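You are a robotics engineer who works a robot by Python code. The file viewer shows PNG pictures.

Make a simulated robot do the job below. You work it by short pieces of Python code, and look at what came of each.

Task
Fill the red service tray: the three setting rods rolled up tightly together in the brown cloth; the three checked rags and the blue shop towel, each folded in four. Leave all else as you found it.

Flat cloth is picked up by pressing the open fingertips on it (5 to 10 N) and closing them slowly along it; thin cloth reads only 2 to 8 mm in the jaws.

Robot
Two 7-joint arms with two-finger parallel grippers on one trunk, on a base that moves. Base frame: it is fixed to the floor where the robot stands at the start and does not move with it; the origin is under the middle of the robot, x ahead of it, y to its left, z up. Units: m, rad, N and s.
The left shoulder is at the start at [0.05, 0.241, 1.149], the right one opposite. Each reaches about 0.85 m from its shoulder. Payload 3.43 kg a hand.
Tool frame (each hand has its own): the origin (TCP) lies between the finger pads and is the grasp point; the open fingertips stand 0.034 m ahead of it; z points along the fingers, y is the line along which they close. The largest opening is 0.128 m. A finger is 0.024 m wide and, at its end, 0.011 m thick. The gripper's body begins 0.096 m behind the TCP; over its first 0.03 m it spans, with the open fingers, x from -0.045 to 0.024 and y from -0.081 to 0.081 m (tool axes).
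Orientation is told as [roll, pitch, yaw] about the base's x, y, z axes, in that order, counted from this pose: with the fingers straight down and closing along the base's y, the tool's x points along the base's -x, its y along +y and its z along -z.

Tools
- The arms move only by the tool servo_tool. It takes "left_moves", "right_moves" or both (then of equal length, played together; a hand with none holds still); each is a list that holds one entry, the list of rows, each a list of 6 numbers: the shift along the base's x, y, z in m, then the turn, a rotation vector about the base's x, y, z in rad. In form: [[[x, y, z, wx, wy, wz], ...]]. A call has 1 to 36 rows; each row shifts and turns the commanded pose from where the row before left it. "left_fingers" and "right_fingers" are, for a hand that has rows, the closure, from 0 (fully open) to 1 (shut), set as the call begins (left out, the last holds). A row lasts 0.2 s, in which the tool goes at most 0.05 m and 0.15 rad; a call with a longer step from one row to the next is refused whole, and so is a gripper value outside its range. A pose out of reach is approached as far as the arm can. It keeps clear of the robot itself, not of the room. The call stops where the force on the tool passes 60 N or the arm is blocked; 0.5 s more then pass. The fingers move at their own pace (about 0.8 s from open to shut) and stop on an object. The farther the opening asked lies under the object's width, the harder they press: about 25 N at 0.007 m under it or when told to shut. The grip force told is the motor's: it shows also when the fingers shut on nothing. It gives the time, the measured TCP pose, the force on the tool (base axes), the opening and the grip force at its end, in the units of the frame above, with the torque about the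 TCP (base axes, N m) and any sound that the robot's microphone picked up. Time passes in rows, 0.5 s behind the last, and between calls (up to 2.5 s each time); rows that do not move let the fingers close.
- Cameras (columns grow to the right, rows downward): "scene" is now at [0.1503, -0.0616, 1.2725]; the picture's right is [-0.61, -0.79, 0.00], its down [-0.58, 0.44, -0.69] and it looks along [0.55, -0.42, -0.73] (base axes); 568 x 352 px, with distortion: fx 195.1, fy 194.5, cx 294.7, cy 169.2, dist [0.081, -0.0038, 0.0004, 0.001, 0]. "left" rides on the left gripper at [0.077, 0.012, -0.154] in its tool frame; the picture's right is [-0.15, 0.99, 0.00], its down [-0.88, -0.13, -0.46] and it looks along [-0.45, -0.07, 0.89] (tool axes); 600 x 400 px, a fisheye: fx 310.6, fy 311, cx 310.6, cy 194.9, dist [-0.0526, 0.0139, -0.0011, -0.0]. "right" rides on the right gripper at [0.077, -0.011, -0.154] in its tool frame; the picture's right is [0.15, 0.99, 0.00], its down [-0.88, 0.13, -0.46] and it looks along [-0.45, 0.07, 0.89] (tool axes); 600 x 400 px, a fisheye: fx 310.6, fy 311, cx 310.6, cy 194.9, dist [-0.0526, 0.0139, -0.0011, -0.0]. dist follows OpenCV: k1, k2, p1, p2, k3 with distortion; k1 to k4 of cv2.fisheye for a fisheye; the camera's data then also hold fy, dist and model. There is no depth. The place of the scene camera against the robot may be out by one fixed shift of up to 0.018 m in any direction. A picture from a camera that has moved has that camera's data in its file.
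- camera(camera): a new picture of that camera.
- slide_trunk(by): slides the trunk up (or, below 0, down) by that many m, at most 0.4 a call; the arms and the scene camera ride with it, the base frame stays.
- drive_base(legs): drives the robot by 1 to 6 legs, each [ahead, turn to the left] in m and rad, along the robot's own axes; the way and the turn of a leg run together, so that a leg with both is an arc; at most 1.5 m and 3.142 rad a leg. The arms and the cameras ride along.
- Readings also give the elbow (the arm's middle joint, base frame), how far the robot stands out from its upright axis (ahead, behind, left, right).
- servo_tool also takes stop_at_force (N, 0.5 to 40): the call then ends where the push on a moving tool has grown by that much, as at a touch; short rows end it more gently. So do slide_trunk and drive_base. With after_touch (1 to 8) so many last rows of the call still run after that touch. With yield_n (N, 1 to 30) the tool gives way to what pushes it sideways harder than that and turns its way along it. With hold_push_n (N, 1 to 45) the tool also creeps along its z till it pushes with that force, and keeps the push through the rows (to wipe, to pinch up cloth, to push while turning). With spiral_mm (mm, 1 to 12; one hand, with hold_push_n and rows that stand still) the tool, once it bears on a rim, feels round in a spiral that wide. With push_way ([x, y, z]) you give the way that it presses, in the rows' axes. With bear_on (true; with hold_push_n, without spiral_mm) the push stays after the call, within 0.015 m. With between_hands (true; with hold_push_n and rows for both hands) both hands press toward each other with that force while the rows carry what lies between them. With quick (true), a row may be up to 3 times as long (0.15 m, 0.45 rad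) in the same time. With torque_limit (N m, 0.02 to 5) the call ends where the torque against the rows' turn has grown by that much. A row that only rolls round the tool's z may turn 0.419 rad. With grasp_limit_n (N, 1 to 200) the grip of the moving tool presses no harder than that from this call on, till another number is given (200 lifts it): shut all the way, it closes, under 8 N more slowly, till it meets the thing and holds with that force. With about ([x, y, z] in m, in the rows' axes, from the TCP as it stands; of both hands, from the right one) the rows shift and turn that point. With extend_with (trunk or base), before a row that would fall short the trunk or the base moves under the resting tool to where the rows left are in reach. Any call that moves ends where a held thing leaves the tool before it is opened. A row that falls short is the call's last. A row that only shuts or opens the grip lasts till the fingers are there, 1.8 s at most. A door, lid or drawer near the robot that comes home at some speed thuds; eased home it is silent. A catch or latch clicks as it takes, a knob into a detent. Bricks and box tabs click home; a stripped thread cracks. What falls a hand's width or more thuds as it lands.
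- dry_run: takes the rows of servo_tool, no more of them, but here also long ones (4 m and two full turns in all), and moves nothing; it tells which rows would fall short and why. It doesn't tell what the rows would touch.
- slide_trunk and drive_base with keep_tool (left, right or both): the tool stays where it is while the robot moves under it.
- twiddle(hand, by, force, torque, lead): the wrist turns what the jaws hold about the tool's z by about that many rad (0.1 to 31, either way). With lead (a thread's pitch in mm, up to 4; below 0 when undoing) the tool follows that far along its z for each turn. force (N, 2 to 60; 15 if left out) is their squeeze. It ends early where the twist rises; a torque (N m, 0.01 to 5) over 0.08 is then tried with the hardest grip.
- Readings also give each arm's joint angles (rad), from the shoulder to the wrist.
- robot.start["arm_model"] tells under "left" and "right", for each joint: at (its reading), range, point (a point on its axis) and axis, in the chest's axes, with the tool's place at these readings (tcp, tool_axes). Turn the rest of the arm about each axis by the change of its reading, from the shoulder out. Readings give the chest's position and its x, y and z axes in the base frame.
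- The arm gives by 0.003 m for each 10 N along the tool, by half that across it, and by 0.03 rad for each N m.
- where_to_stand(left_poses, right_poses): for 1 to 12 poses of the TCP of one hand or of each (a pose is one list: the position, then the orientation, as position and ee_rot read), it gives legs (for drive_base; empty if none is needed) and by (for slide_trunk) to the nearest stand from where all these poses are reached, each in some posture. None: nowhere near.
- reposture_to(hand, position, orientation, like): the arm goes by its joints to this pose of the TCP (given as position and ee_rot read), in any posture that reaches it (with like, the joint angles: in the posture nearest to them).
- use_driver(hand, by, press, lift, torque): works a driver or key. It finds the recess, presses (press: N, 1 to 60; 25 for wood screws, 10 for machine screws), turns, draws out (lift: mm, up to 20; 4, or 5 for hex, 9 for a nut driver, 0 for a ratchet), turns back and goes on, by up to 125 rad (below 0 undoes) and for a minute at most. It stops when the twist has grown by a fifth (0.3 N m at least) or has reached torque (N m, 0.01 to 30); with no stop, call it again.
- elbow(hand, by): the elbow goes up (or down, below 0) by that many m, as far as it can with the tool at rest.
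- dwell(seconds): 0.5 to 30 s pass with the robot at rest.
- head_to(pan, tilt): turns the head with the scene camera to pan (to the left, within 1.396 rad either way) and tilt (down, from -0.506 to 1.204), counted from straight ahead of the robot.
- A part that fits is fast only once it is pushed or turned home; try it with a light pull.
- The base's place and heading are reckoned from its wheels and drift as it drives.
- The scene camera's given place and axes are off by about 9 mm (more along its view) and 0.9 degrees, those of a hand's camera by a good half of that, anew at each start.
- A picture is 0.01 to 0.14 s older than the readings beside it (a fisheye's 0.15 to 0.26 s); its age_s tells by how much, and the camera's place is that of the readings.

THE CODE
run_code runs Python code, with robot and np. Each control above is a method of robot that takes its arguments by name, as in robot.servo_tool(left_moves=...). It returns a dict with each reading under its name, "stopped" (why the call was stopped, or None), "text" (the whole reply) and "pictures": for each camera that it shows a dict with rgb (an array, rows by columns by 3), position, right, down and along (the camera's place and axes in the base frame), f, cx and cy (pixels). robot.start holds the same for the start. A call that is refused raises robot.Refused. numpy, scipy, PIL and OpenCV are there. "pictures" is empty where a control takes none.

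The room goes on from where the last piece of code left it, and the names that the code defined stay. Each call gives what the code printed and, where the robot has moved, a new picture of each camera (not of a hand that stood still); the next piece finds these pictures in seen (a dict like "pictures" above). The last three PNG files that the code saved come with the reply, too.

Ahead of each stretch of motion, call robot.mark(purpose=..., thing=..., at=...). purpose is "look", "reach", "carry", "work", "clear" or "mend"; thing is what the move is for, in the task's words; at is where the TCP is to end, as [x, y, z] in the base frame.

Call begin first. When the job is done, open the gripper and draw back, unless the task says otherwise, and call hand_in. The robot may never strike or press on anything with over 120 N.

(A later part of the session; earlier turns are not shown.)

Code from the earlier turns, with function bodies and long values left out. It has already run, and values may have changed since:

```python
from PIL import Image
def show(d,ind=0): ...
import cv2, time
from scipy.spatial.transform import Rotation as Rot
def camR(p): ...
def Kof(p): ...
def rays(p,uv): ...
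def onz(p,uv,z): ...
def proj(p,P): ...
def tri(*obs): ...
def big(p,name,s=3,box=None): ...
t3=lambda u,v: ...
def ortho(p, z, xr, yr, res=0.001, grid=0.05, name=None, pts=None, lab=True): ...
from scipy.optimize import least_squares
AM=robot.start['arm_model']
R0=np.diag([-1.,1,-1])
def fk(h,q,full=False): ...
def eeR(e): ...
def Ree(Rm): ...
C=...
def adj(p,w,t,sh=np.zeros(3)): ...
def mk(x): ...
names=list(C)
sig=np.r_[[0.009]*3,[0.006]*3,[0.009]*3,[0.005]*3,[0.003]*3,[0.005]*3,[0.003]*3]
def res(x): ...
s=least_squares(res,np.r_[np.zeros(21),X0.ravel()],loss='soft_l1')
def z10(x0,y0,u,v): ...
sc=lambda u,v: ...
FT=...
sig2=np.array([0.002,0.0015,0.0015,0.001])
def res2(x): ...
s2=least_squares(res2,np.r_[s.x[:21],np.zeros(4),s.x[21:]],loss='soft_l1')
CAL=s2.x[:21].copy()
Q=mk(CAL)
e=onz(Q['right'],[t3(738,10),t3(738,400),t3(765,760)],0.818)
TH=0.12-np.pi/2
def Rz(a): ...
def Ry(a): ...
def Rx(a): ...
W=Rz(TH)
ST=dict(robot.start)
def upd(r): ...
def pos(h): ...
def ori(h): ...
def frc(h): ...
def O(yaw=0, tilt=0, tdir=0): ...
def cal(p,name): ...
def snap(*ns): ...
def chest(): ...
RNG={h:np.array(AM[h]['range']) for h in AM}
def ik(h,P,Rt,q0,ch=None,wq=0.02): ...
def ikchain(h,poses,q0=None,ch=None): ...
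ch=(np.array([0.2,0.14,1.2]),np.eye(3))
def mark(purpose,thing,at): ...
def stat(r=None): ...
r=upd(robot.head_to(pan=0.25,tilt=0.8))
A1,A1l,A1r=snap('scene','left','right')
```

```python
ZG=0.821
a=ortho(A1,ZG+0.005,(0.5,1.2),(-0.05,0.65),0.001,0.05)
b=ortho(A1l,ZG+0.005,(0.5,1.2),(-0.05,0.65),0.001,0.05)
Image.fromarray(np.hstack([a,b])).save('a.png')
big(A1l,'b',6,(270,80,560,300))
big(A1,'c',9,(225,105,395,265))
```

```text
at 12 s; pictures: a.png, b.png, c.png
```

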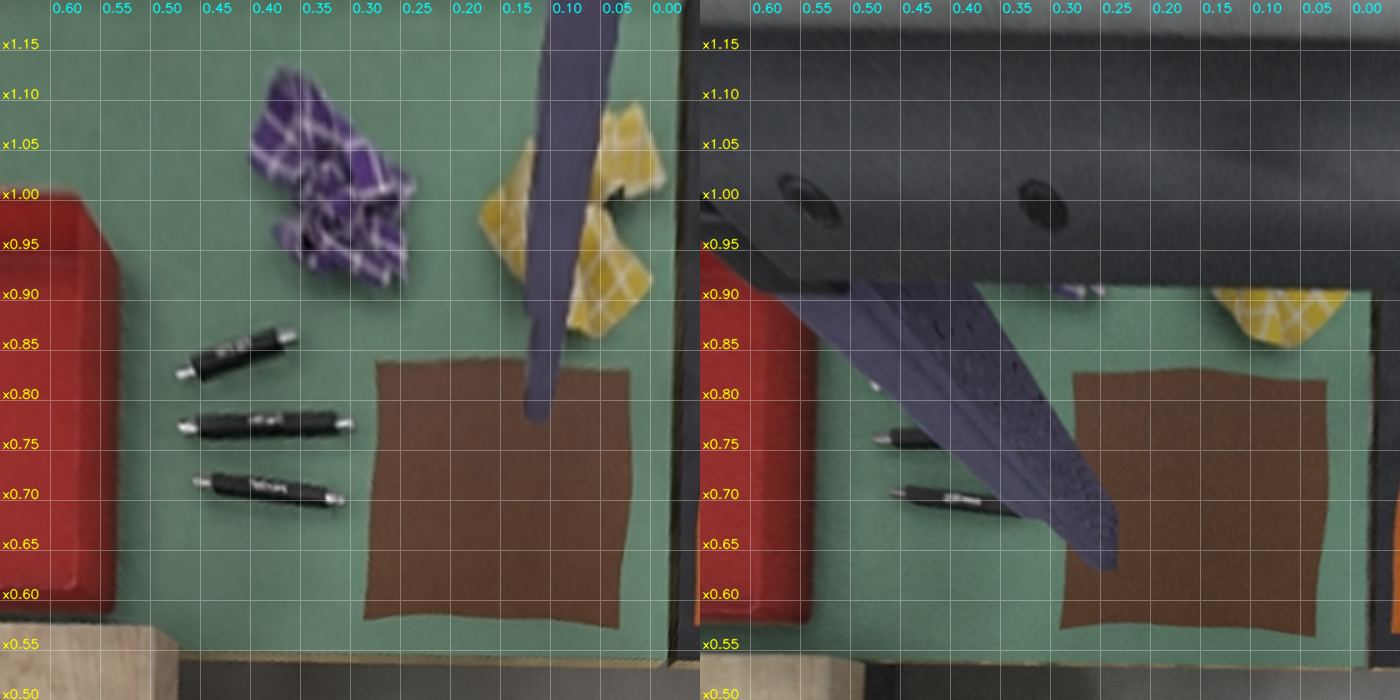

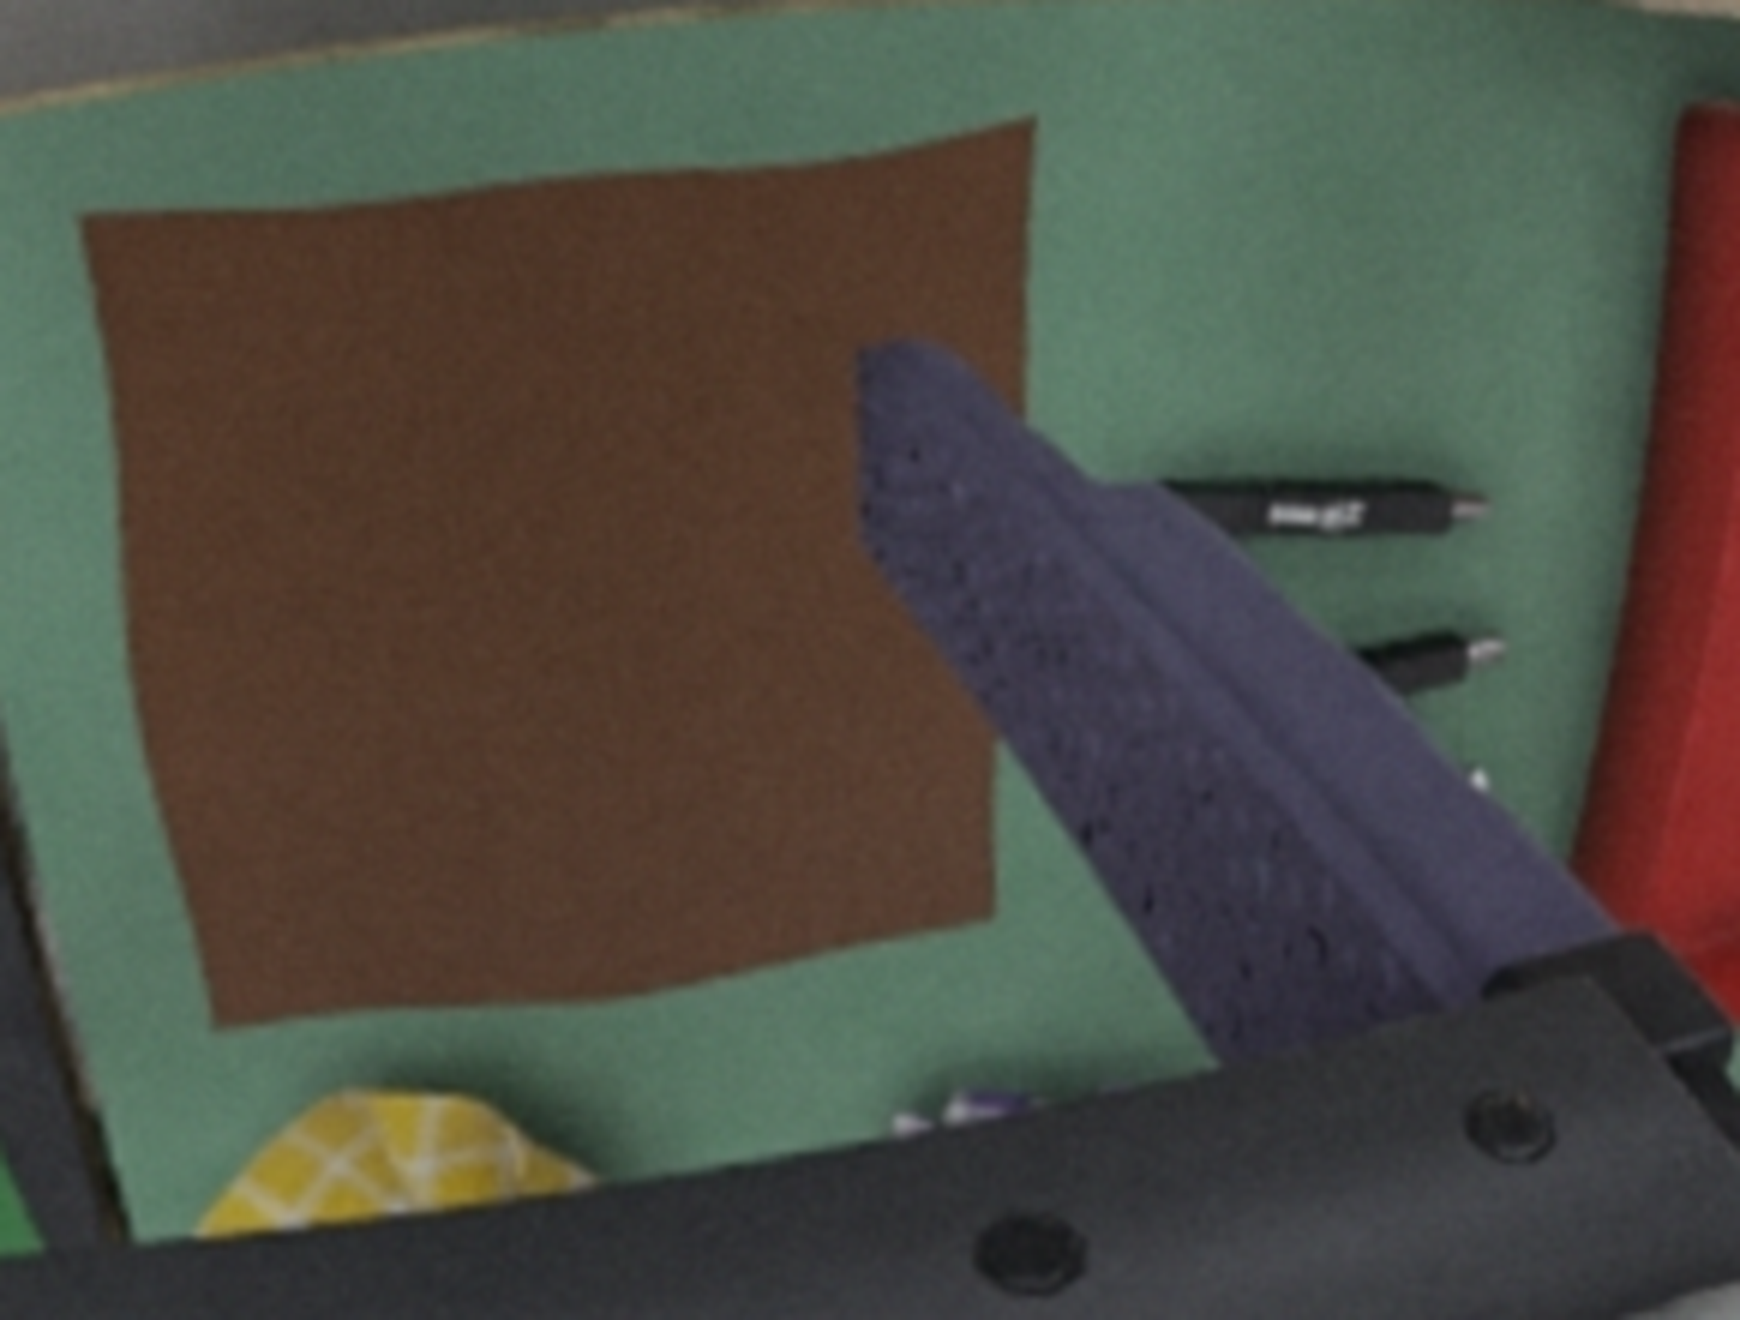

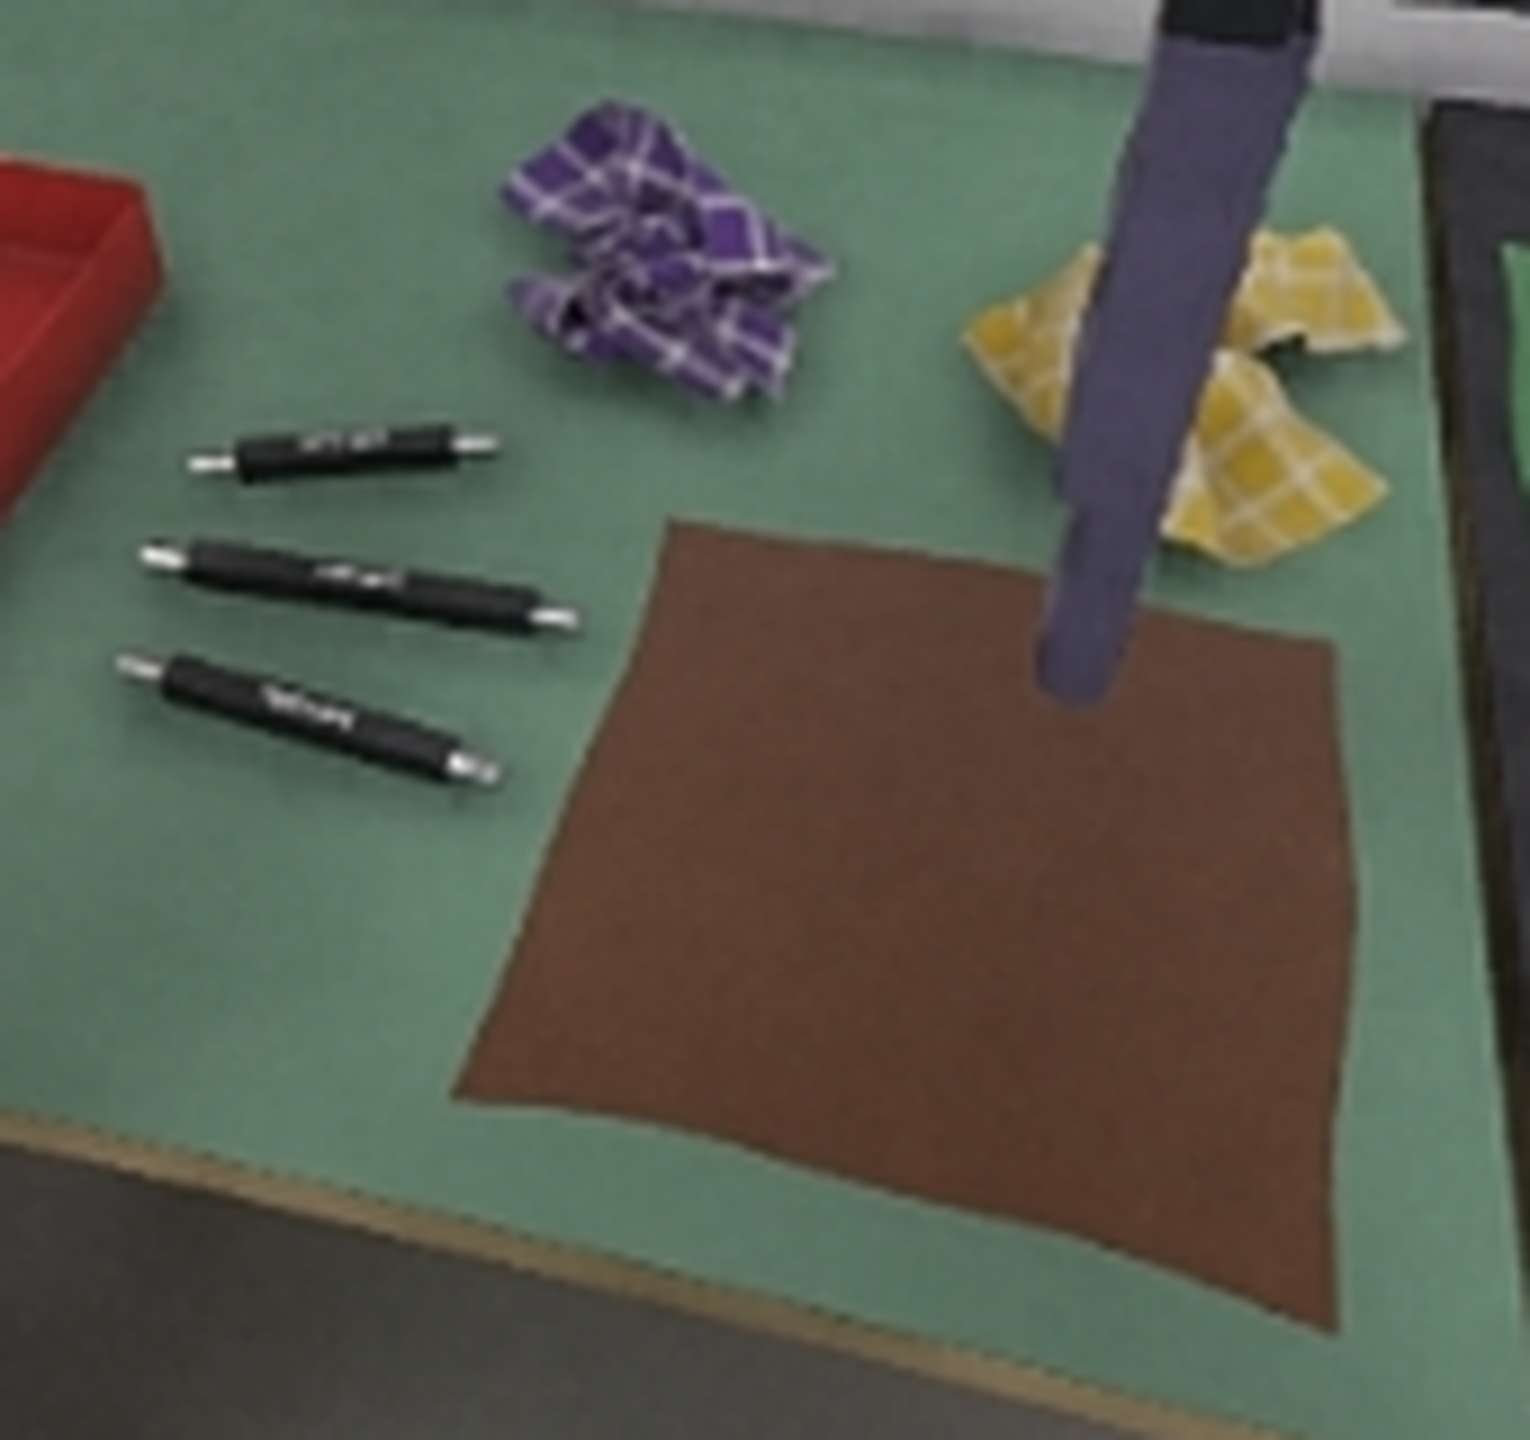

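```python
def B(P): return [round(float(v),5) for v in W@np.array(P,float)]
def E(Rt): return [round(float(v),5) for v in Ree(W@Rt)]
q=ikchain('left',[((0.70,0.385,1.02),O(-97))],q0=np.array([1.2,0.6,-1.2,1.4,1.4,-1.65,0.6]))
ikchain('left',[((0.70,0.385,0.86),O(-97)),((0.68,0.165,0.86),O(-90)),((0.77,0.385,0.86),O(-88)),((0.835,0.415,0.86),O(-72)),((0.585,0.24,0.855),O(-90)),((0.72,0.24,0.855),O(-90))],q0=q)
# joint-space path check
q0=np.array(ST['left_joint angles']); c,Rc=chest()
for s_ in np.linspace(0,1,7):
    P,Rt=fk('left',q0+(q-q0)*s_); print(np.round(c+Rc@P,2),np.round(Rc@Rt[:,2],2))
qL=q
```

```text
left [0.7   0.385 1.02 ] q [ 1.42  0.72 -1.21  1.53  1.45 -1.83 -0.89] err 0.000 0.000 elbow [0.48 0.58 1.18]
left [0.7   0.385 0.86 ] q [ 1.17  0.71 -1.32  1.47  1.27 -1.52 -0.93] err 0.000 0.000 elbow [0.47 0.58 1.12]
left [0.68  0.165 0.86 ] q [ 1.2   0.17 -1.37  1.27  1.18 -1.58 -0.48] err 0.000 0.000 elbow [0.52 0.42 1.1 ]
left [0.77  0.385 0.86 ] q [ 1.23  0.51 -1.3   1.06  1.26 -1.51 -0.99] err 0.000 0.000 elbow [0.5  0.52 1.12]
left [0.835 0.415 0.86 ] q [ 1.35  0.17 -1.28  0.23  1.27 -1.41 -1.17] err 0.000 0.002 elbow [0.54 0.42 1.15]
left [0.585 0.24  0.855] q [ 1.09  0.51 -1.38  1.84  1.15 -1.62 -0.27] err 0.000 0.000 elbow [0.49 0.52 1.08]
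left [0.72  0.24  0.855] q [ 1.2   0.31 -1.35  1.22  1.2  -1.55 -0.67] err 0.000 0.000 elbow [0.52 0.46 1.11]
[0.54 0.09 1.14] [-0. -0. -1.]
[ 0.49 -0.02  1.21] [-0.38 -0.64 -0.67]
[ 0.57 -0.06  1.35] [-0.22 -0.98 -0.02]
[0.75 0.02 1.4 ] [ 0.4  -0.87  0.28]
[0.88 0.16 1.29] [ 0.86 -0.5  -0.07]
[0.85 0.29 1.12] [ 0.69 -0.17 -0.7 ]
[0.7  0.38 1.02] [ 0.  0. -1.]
at 12 s; pictures: none, as the robot has not moved
```

```python
mark('reach','the first setting rod',(0.70,0.385,1.0))
try:
    r=upd(robot.reposture_to(hand='left',position=B((0.70,0.385,1.0)),orientation=E(O(-97)),like=[float(v) for v in qL])); stat(r)
    A2,A2l=snap('scene','left'); big(A2l,'a')
except robot.Refused as e: print('REFUSED',e)
```

```text
l [0.7005 0.3848 1.0003] z [ 0. -0. -1.] y [ 0.99 -0.12  0.  ] F [ 1.  -2.   1.1] gap 0.1281 0.1 q [ 1.44  0.74 -1.3   1.54  1.47 -1.74 -0.89]
  r [ 0.4751 -0.2823  1.0707] z [ 0.  0. -1.] y [0.03 1.   0.  ] F [ 0.1 -0.3  1. ] gap 0.1281 0.0 q [ 0.51  1.84 -0.32  2.12  1.88 -1.62  0.44]
at 17 s; pictures: scene, left, a.png
```

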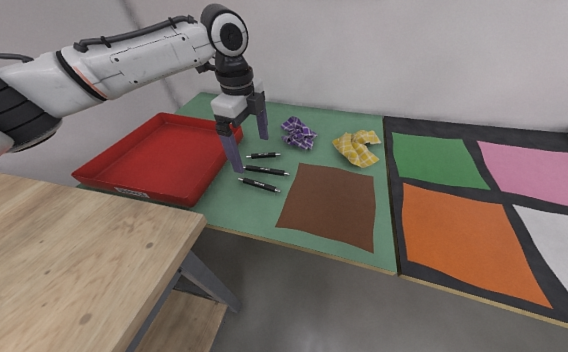

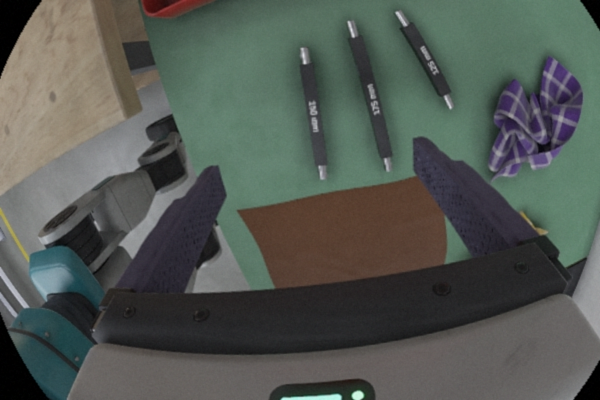

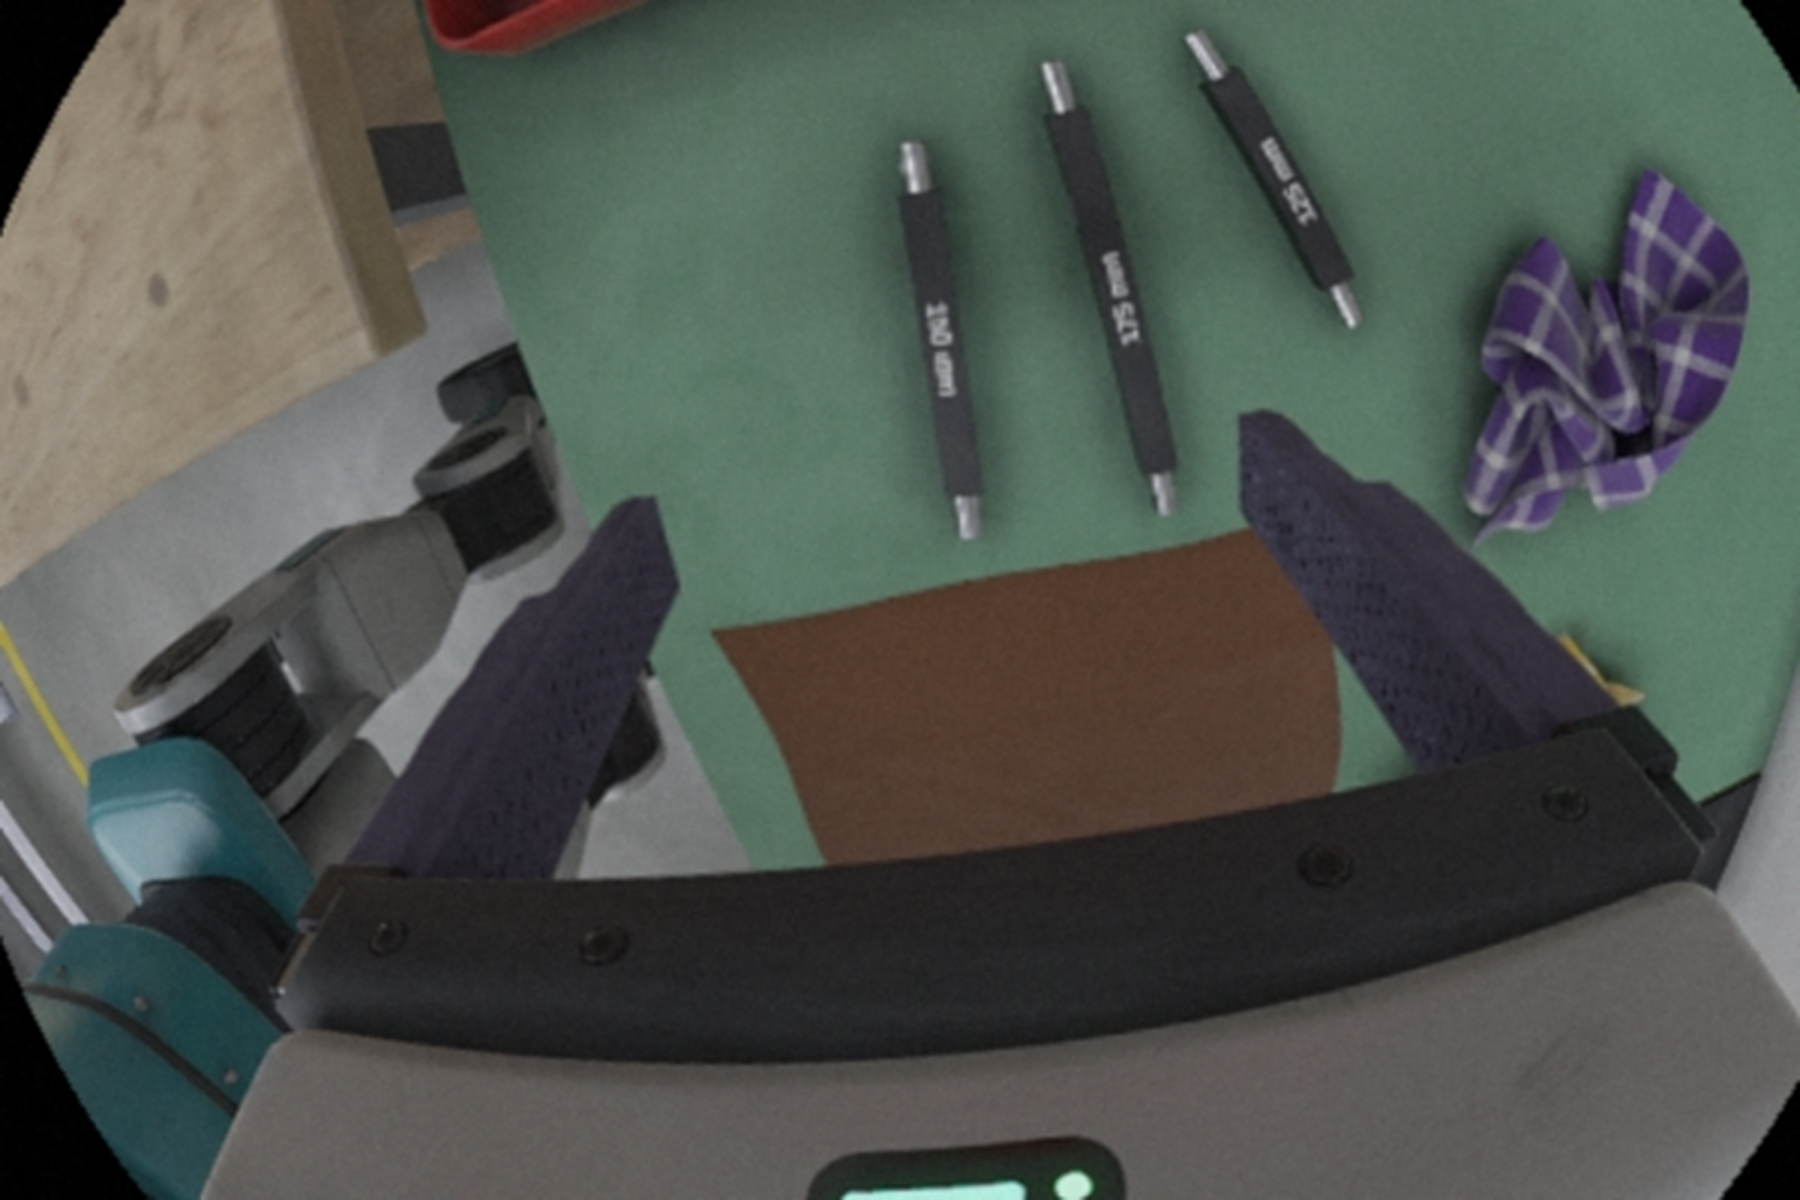

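```python
def avg(n,k=6):
    ps=[snap(n) for _ in range(k)]; p=ps[-1]; p['rgb']=np.clip(np.mean([q['rgb'].astype(np.float32) for q in ps],0)+.5,0,255).astype(np.uint8); return p
t0=time.time(); A2l=avg('left'); print(time.time()-t0, ST['t'])
def zz(box,s): return lambda u,v:(box[0]+(u+.5)/s-.5,box[1]+(v+.5)/s-.5)
c9=zz((225,105),9); b6=zz((270,80),6)
VIEWS={'A1':A1,'A1l':A1l,'A2l':A2l,'A1r':A1r}
C2={'NL':[('A1',c9(452,1098)),('A1l',b6(1038,116)),('A2l',t3(711,630))],
    'NR':[('A1',c9(1338,1334)),('A1l',b6(79,215))],
    'FR':[('A1',c9(1334,642)),('A1l',b6(215,1030))],
    'FL':[('A1',c9(668,520)),('A1l',b6(996,916))],
    'r1a':[('A1',c9(501,773)),('A2l',t3(969,536))],
    'r1b':[('A1',c9(116,662)),('A1l',b6(1490,507)),('A2l',t3(911,143))],
    'r2a':[('A1',c9(580,619)),('A2l',t3(1165,512))],
    'r2b':[('A1',c9(138,553)),('A1l',b6(1506,648)),('A2l',t3(1052,63))],
    'r3a':[('A1',c9(500,442)),('A2l',t3(1355,323))],
    'r3b':[('A1',c9(188,465)),('A2l',t3(1195,34))],
    'knot':[('A1',t3(448,736)),('A2l',t3(157,291))]}
n2=list(C2); X2=np.array([tri(*[(VIEWS[c],uv) for c,uv in C2[n]])[0] for n in n2])
def recal(p,x):
    raw=p['raw']; n=p['name']
    q=adj(raw,x[0:3],x[3:6],Rz(p['hd'])@x[6:9]) if n=='scene' else adj(raw,x[9:12],x[12:15]) if n=='left' else adj(raw,x[15:18],x[18:21])
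    for k in('position','right','down','along'): q[k]=W.T@np.array(q[k])
    q['rgb']=p['rgb']; q['raw']=raw; q['name']=n; q['hd']=p['hd']; return q
N1=len(s2.x)
def res3(x):
    r=[res2(x[:N1])]; X=x[N1:].reshape(-1,3); V={k:recal(p,x) for k,p in VIEWS.items()}; D=dict(zip(n2,X)); X1=dict(zip(names,x[25:N1].reshape(-1,3)))
    for n in n2:
        for c,uv in C2[n]: r.append((proj(V[c],D[n])[0]-uv)/0.5)
    for k,L in((1,.15),(2,.175),(3,.125)):
        r.append([(np.linalg.norm(D[f'r{k}a']-D[f'r{k}b'])-L)/0.001,(np.linalg.norm(X1[f'rod{k}a']-X1[f'rod{k}b'])-L)/0.002])
    zs=np.array([D[k][2] for k in('NL','NR','FR','FL')]+[X1[k][2] for k in('brownNL','brownNR','brownFL')]); zr=np.array([D[k][2] for k in n2 if k[0]=='r']+[X1[k][2] for k in names if k[:3]=='rod'])
    r+= [(zs-zs.mean())/0.0007,(zr-zr.mean())/0.0007,[(zr.mean()-zs.mean()-0.006)/0.002]]
    return np.concatenate(r)
s3=least_squares(res3,np.r_[s2.x,X2.ravel()],loss='soft_l1')
print(s3.x[:21].reshape(-1,3),s3.x[21:25],s3.cost)
D=dict(zip(n2,s3.x[N1:].reshape(-1,3)))
for n in n2: print(n,D[n])
CAL=s3.x[:21].copy()
A2l=recal(A2l,CAL); A1=recal(A1,CAL); A1l=recal(A1l,CAL); A2=recal(A2,CAL)
im=ortho(A2l,0.83,(0.66,0.88),(0.28,0.50),0.0002,0.01); Image.fromarray(np.clip(im*1.6,0,255).astype(np.uint8)).save('a.png')
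```

```text
1.6376233100891113 17.0
[[ 0.0242  0.0014  0.0082]
 [-0.0069  0.006   0.0043]
 [ 0.0004 -0.0011 -0.0009]
 [ 0.0079 -0.0035 -0.0036]
 [-0.0048  0.0018  0.0026]
 [ 0.0054  0.0026 -0.0015]
 [ 0.0027  0.0058 -0.0003]] [ 0.0003 -0.0003  0.0001  0.0006] 47.81037705075201
NL [0.5755 0.2941 0.8207]
NR [0.5679 0.0343 0.8211]
FR [0.8287 0.0231 0.821 ]
FL [0.8349 0.2808 0.821 ]
r1a [0.6914 0.3102 0.8286]
r1b [0.7103 0.4587 0.8287]
r2a [0.7676 0.3    0.8286]
r2b [0.7642 0.4748 0.8287]
r3a [0.8572 0.3583 0.8285]
r3b [0.8168 0.4762 0.8285]
knot [0.4455 0.5213 0.9006]
at 17 s; pictures: a.png
```

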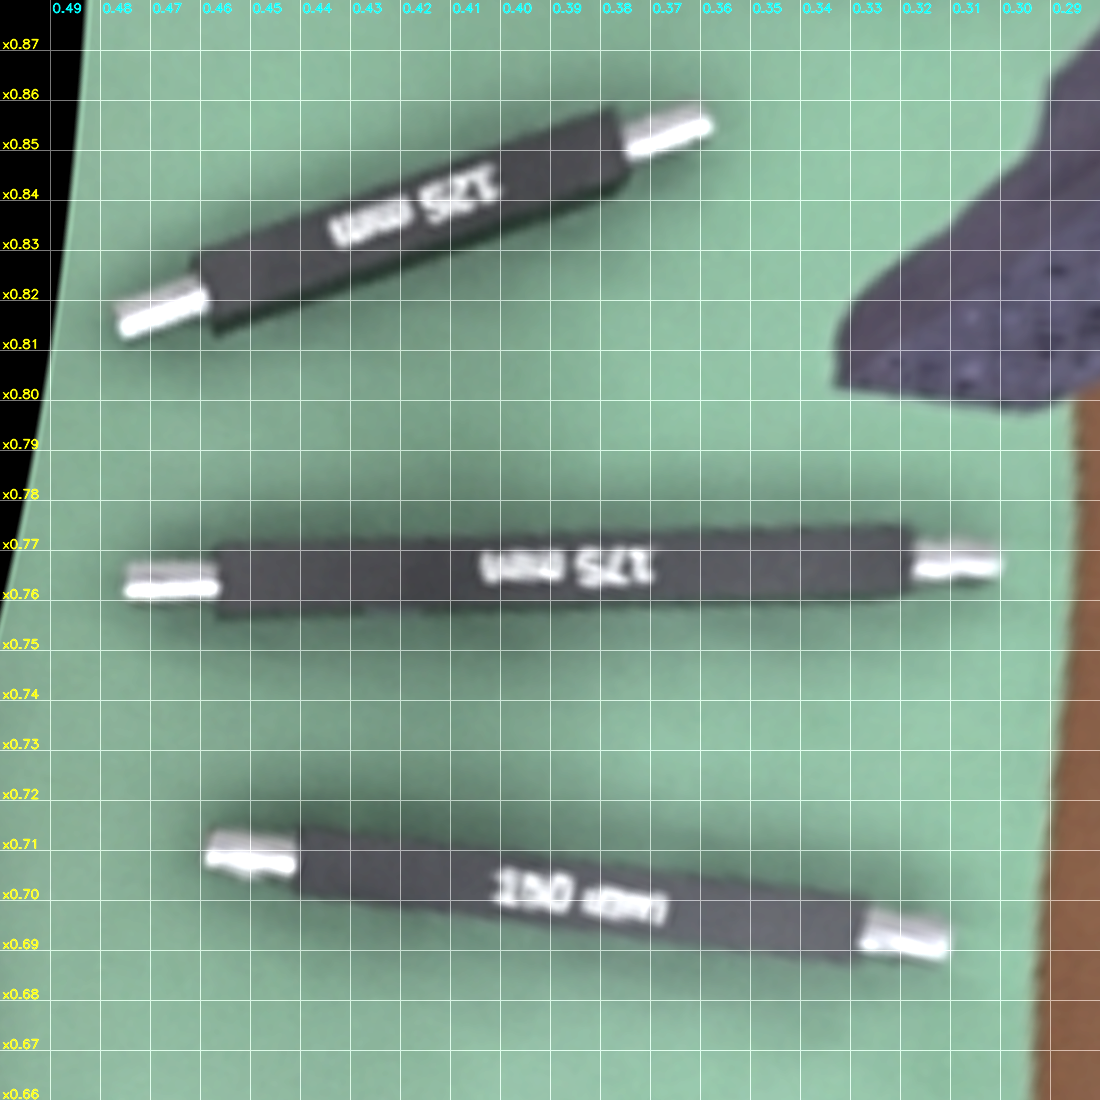

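```python
from scipy.spatial.transform import Slerp
def clo(gap): return float(np.clip(1-gap/0.128,0,1))
def dense(h,wps,blend=0.3,n=60):
    Ps=[pos(h)]; Rs=[ori(h)]
    for w in wps:
        if isinstance(w,tuple) and len(w)==2: P,Rt=w
        else: P,Rt=w,None
        Ps.append(np.array(P,float)); Rs.append(Rs[-1] if Rt is None else Rt)
    Ps=np.array(Ps); K=len(wps); s=np.linspace(0,K,K*n+1)
    sl=Slerp(np.arange(K+1),Rot.from_matrix(np.array(Rs))); Qs=sl(s).as_quat()
    for i in range(1,len(Qs)):
        if Qs[i]@Qs[i-1]<0: Qs[i]*=-1
    D=np.c_[np.array([np.interp(s,np.arange(K+1),Ps[:,i]) for i in range(3)]).T,Qs]
    m=int(blend*n)
    if m>0 and K>1:
        for k in range(1,K):
            a,b,c=D[k*n-m].copy(),D[k*n].copy(),D[k*n+m].copy(); t=np.linspace(0,1,2*m+1)[:,None]
            D[k*n-m:k*n+m+1]=(1-t)**2*a+2*t*(1-t)*b+t*t*c
    return D
def plan(l=None,r=None,v=0.18,w=0.55,blend=0.35,ease=True,nmin=1):
    H={h:dense(h,p,blend) for h,p in(('left',l),('right',r)) if p}
    cost=0
    for h,D in H.items():
        Rr=Rot.from_quat(D[:,3:]); cost=np.maximum(cost,np.maximum(np.linalg.norm(np.diff(D[:,:3],axis=0),axis=1)/v,(Rr[1:]*Rr[:-1].inv()).magnitude()/w))
    T=np.r_[0,np.cumsum(cost+1e-9)]; n=max(nmin,int(np.ceil(T[-1]/0.2)))
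    wt=np.ones(n)
    if ease and n>=2: wt=np.r_[0.5,np.ones(n-1),0.6,0.25]
    tt=np.r_[0,np.cumsum(wt)]/wt.sum()*T[-1]; out={}
    for h,D in H.items():
        S=np.array([np.interp(tt,T,D[:,i]) for i in range(7)]).T; Rr=Rot.from_quat(S[:,3:])
        out[h]=np.c_[np.diff(S[:,:3],axis=0)@W.T,(Rr[1:]*Rr[:-1].inv()).as_rotvec()@W.T]
    return out
def play(rows,lg=None,rg=None,pre=0,post=0,quiet=False,**kw):
    rows={h:np.vstack([np.zeros((pre,6)),R_,np.zeros((post,6))]) for h,R_ in rows.items()}
    n=len(next(iter(rows.values())))
    for i in range(0,n,36):
        a={h+'_moves':[np.round(R_[i:i+36],6).tolist()] for h,R_ in rows.items()}
        if lg is not None: a['left_fingers']=clo(lg)
        if rg is not None: a['right_fingers']=clo(rg)
        r=upd(robot.servo_tool(**a,**kw))
        if r.get('stopped'): break
    if not quiet or r.get('stopped'): stat(r)
    return r
def move(l=None,r=None,v=0.18,w=0.55,blend=0.35,ease=True,nmin=1,**kw): return play(plan(l,r,v,w,blend,ease,nmin),**kw)
def dry(l=None,r=None,**kw):
    rows=plan(l,r,v=0.24,w=0.7,ease=False,**kw); x=robot.dry_run(**{h+'_moves':[R_[:36].tolist()] for h,R_ in rows.items()}); print('DRY',x['text'][:600]); return x
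def grip(lg=None,rg=None,n=1,**kw): return play({h:np.zeros((n,6)) for h,g in(('left',lg),('right',rg)) if g is not None},lg=lg,rg=rg,**kw)
mark('reach','the setting rods',pos('left'))
r=upd(robot.drive_base(legs=[[0.08,0.02]],keep_tool='left')); stat(r); print(chest())
A3l=avg('left',3); A3=snap('scene')
a=ortho(A3l,0.8285,(0.54,0.90),(0.2,0.56),0.0004,0.02,pts=[D[k] for k in D]); b=ortho(A3,0.8285,(0.54,0.90),(0.2,0.56),0.0004,0.02,pts=[D[k] for k in D])
Image.fromarray(np.hstack([a,b])).save('a.png')
```

```text
l [0.699 0.385 1.   ] z [ 0.  0. -1.] y [ 0.99 -0.12  0.  ] F [ 0.6 -0.9 -0.1] gap 0.1281 0.1 q [ 1.4   0.88 -1.27  1.89  1.52 -1.76 -0.7 ]
  r [ 0.5625 -0.2773  1.0707] z [-0. -0. -1.] y [ 0.01  1.   -0.  ] F [-0.4  0.3  0.3] gap 0.1281 0.1 q [ 0.51  1.84 -0.32  2.12  1.88 -1.62  0.44]
(array([0.2577, 0.1554, 1.2106]), array([[ 0.9999,  0.0063,  0.0001],
       [-0.0063,  0.9999, -0.    ],
       [-0.0001,  0.    ,  1.    ]]))
at 19 s; pictures: scene, right, a.png
```

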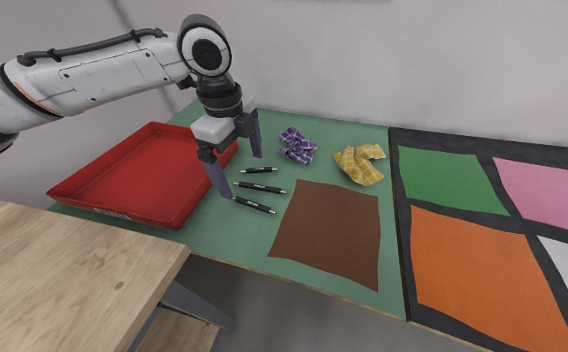

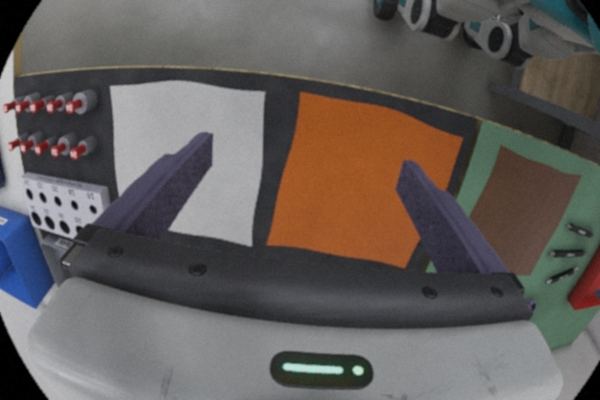

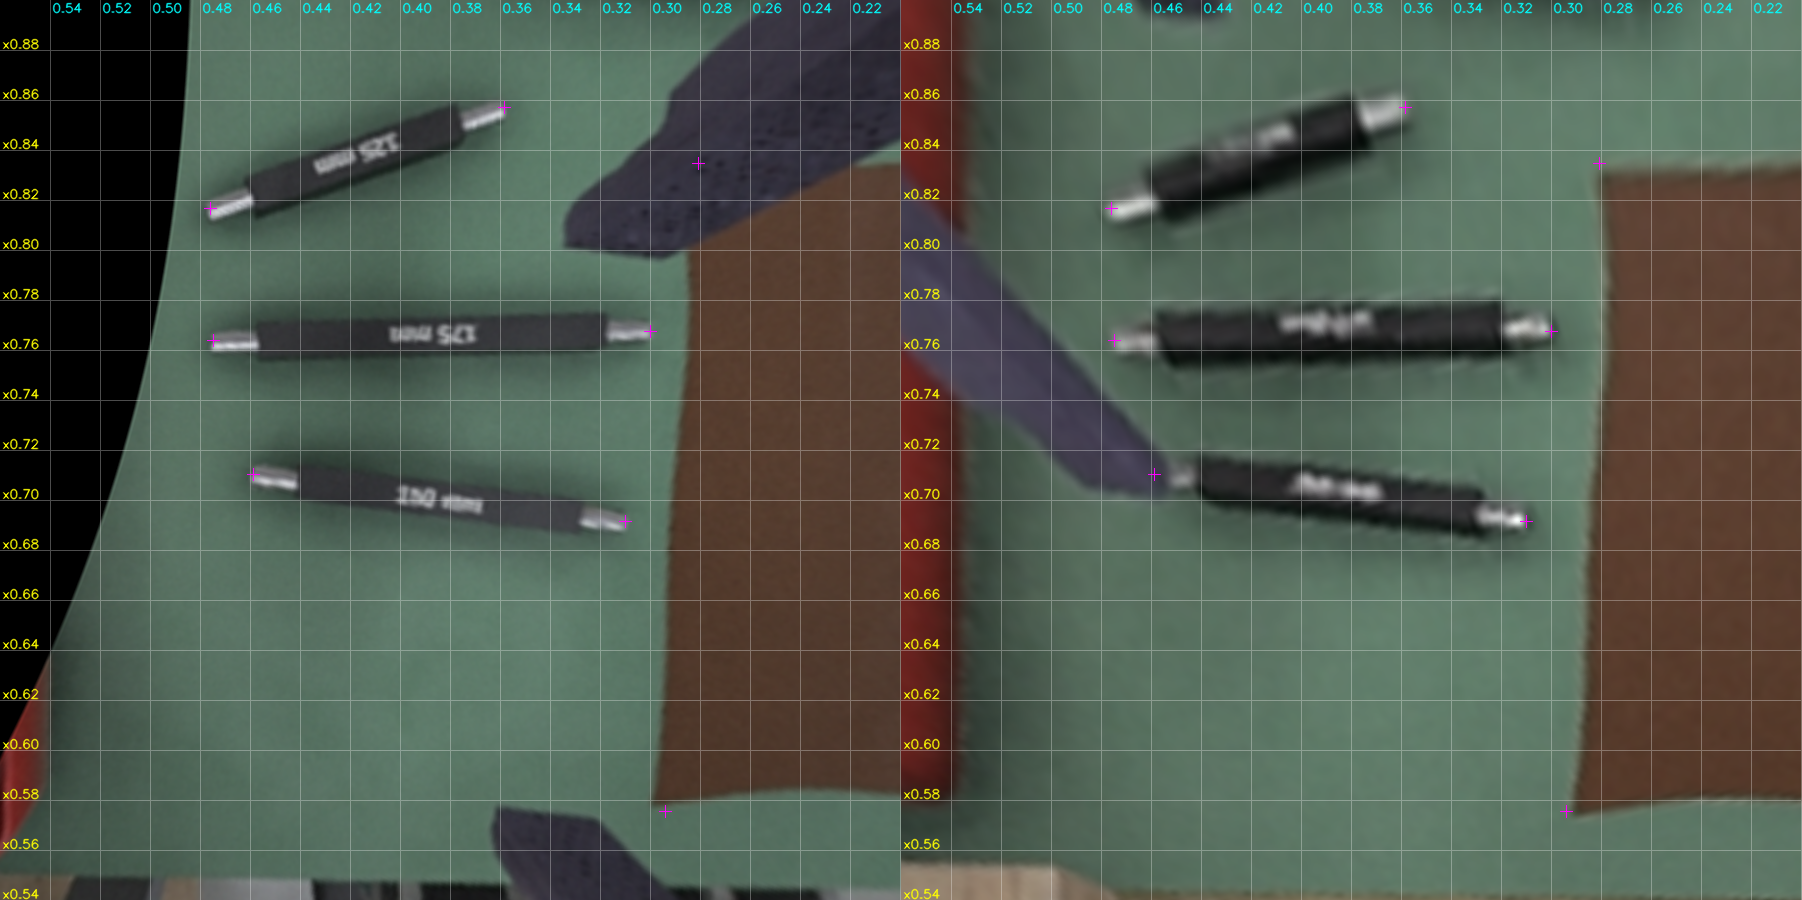

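```python
c3=(D['r3a']+D['r3b'])/2
mark('reach','the 125 mm setting rod',(c3[0],c3[1],0.858))
move(l=[((c3[0],c3[1],0.91),O(-71)),(c3[0],c3[1],0.858)],lg=0.04)
grip(lg=0,grasp_limit_n=20)
print(ST['text'])
```

```text
| left joints allow a turn about the tool's z of: [2.269, -3.84]
  l [0.8367 0.4174 0.8582] z [-0.01  0.   -1.  ] y [ 0.95  0.32 -0.  ] F [ 0.2 -0.9  1.8] gap 0.0405 0.1 q [ 1.25  0.57 -1.36  1.1   1.32 -1.48 -0.73]
  r [ 0.5626 -0.2773  1.0707] z [ 0.  0. -1.] y [0.01 1.   0.  ] F [-0.6  0.7 -0.3] gap 0.1281 0.2 q [ 0.51  1.84 -0.32  2.12  1.88 -1.62  0.44]
  | left joints allow a turn about the tool's z of: [2.269, -3.84]
  l [0.8365 0.4172 0.8581] z [ 0.  0. -1.] y [0.95 0.32 0.  ] F [-0.6 -1.2  1.1] gap 0.0136 16.1 q [ 1.25  0.58 -1.37  1.11  1.32 -1.47 -0.72]
  r [ 0.5625 -0.2773  1.0707] z [ 0.  0. -1.] y [0.01 1.   0.  ] F [-0.7  0.4 -0.1] gap 0.1281 0.1 q [ 0.51  1.84 -0.32  2.12  1.88 -1.62  0.44]
t: 23.2
left_position: [0.5143, -0.7805, 0.8581]
left_ee_rot: [0.004, 0.002, -2.691]
left_force: [-1.3, 0.4, 1.1]
left_mean force: [-1.32, 0.51, 1.04]
left_torque: [-0.05, -0.31, -0.09]
left_finger_gap: 0.0136
left_gripper_force: 16.1
left_joint angles: [1.248, 0.581, -1.367, 1.11, 1.316, -1.471, -0.719]
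left_elbow: [0.612, -0.498, 1.128]
right_position: [-0.208, -0.5917, 1.0707]
right_ee_rot: [0.0, 0.0, -1.457]
right_force: [0.3, 0.7, -0.1]
right_mean force: [0.46, 0.69, -0.19]
right_torque: [-0.16, 0.24, -0.04]
right_finger_gap: 0.1281
right_gripper_force: 0.1
right_joint angles: [0.51, 1.843, -0.321, 2.115, 1.878, -1.618, 0.442]
right_elbow: [-0.35, -0.327, 1.286]
left joints allow a turn about the tool's z of: [2.269, -3.84]
trunk travel left (down, up): [-0.382, 0.019]
robot x, y, heading: [0.1849, -0.2369, -1.46]
stands out: [0.65, 0.28, 0.46, 0.61]
chest position: [0.1851, -0.2372, 1.2098]
chest axes: [[0.1135, -0.9935, 0.0], [0.9935, 0.1135, 0.0], [0.0, 0.0, 1.0]]
head pan, tilt: [0.251, 0.801]
at 23 s; pictures: scene, left
```

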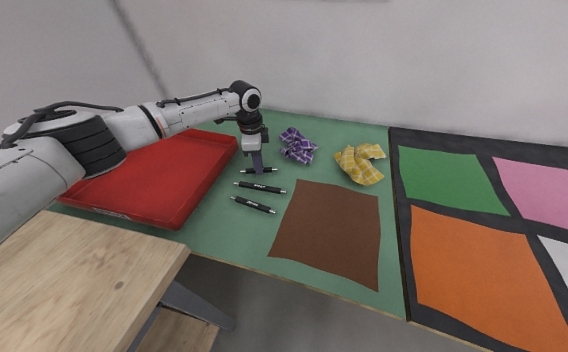

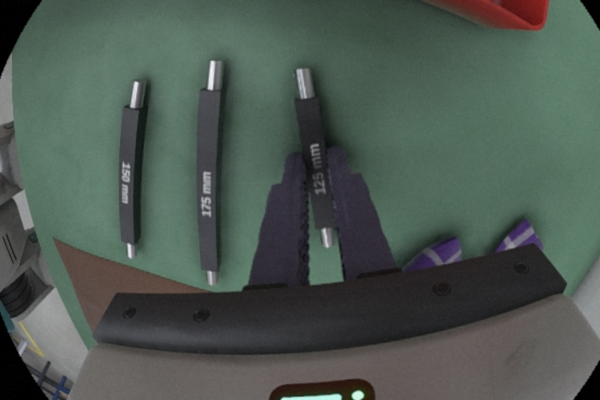

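```python
def stat(r=None,hs=('left','right')):
    if r is not None and r.get('stopped'): print('STOPPED',r['stopped'])
    if r is not None:
        known=('t:','left_','right_','trunk travel','robot x','stands out','chest ','head pan','left joints allow','right joints allow')
        ex=[l for l in r['text'].split('\n') if not l.startswith(known)]
        if ex: print('  |',' / '.join(ex))
    for h in hs:
        Rt=ori(h); print(' ',h[0],np.round(pos(h),4),'z',np.round(Rt[:,2],2),'F',np.round(frc(h),1),'gap',ST[h+'_finger_gap'],ST[h+'_gripper_force'],'q',np.round(ST[h+'_joint angles'],2))
def play(rows,lg=None,rg=None,pre=0,post=0,quiet=False,**kw):
    rows={h:np.vstack([np.zeros((pre,6)),R_,np.zeros((post,6))]) for h,R_ in rows.items()}
    n=len(next(iter(rows.values())))
    for i in range(0,n,36):
        a={h+'_moves':[np.round(R_[i:i+36],6).tolist()] for h,R_ in rows.items()}
        if lg is not None: a['left_fingers']=clo(lg)
        if rg is not None: a['right_fingers']=clo(rg)
        r=upd(robot.servo_tool(**a,**kw))
        if r.get('stopped'): break
    if not quiet or r.get('stopped'): stat(r,list(rows))
    return r
mark('carry','the 125 mm setting rod',(0.7335,0.386,0.858))
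p=pos('left')
move(l=[(p[0],p[1],0.895),((0.7335,0.386,0.895),O(-93)),(0.7335,0.386,0.8582)],v=0.12)
grip(lg=0.021)
mark('reach','the three setting rods',(0.7335,0.386,0.858))
move(l=[(0.7335,0.386,0.885)],v=0.1)
move(l=[(0.7335,0.386,0.8575)],v=0.03,lg=0.098,pre=4,ease=False,nmin=3)
```

```text
l [0.7338 0.3862 0.8582] z [-0.  0. -1.] F [-0.8 -1.5  2.1] gap 0.0136 15.9 q [ 1.18  0.79 -1.4   1.66  1.29 -1.49 -0.75]
  l [0.7339 0.3863 0.8581] z [-0.  0. -1.] F [-0.9 -1.6  2.9] gap 0.0214 0.0 q [ 1.18  0.79 -1.4   1.66  1.29 -1.49 -0.75]
  l [0.7336 0.386  0.8849] z [-0.  0. -1.] F [-0.1 -3.1 -0.4] gap 0.0214 0.0 q [ 1.22  0.8  -1.37  1.69  1.32 -1.54 -0.74]
  l [0.7332 0.3857 0.8573] z [-0.  0. -1.] F [ 1.  -3.   0.4] gap 0.0984 0.0 q [ 1.17  0.79 -1.39  1.66  1.28 -1.49 -0.75]
at 30 s; pictures: scene, left
```

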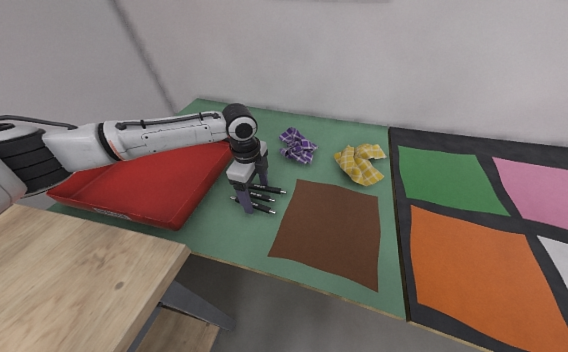

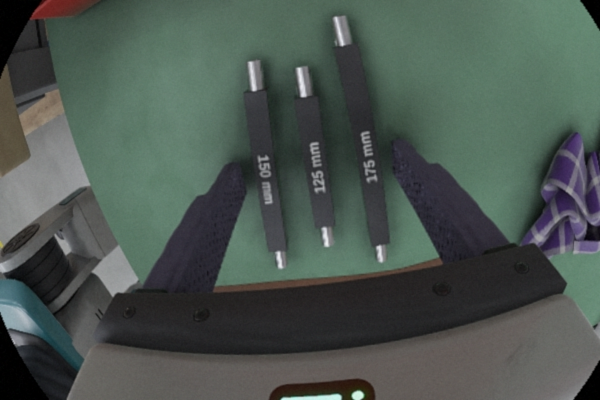

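```python
grip(lg=0,grasp_limit_n=7)
print(ST['t'])
grip(lg=0,grasp_limit_n=24)
p=avg('left',3); ortho(p,0.834,(0.66,0.82),(0.28,0.50),0.0003,0.01,'a')
big(p,'b',3,(150,0,480,300))
```

```text
l [0.7337 0.3859 0.8579] z [-0.  0. -1.] F [ 0.3 -2.2  0.1] gap 0.0416 6.2 q [ 1.17  0.79 -1.39  1.66  1.28 -1.49 -0.76]
35.5
  l [0.7337 0.3859 0.8579] z [-0.  0. -1.] F [ 0.1 -2.2  0.2] gap 0.0409 24.7 q [ 1.17  0.79 -1.39  1.66  1.28 -1.49 -0.76]
at 37 s; pictures: scene, left, a.png, b.png
```

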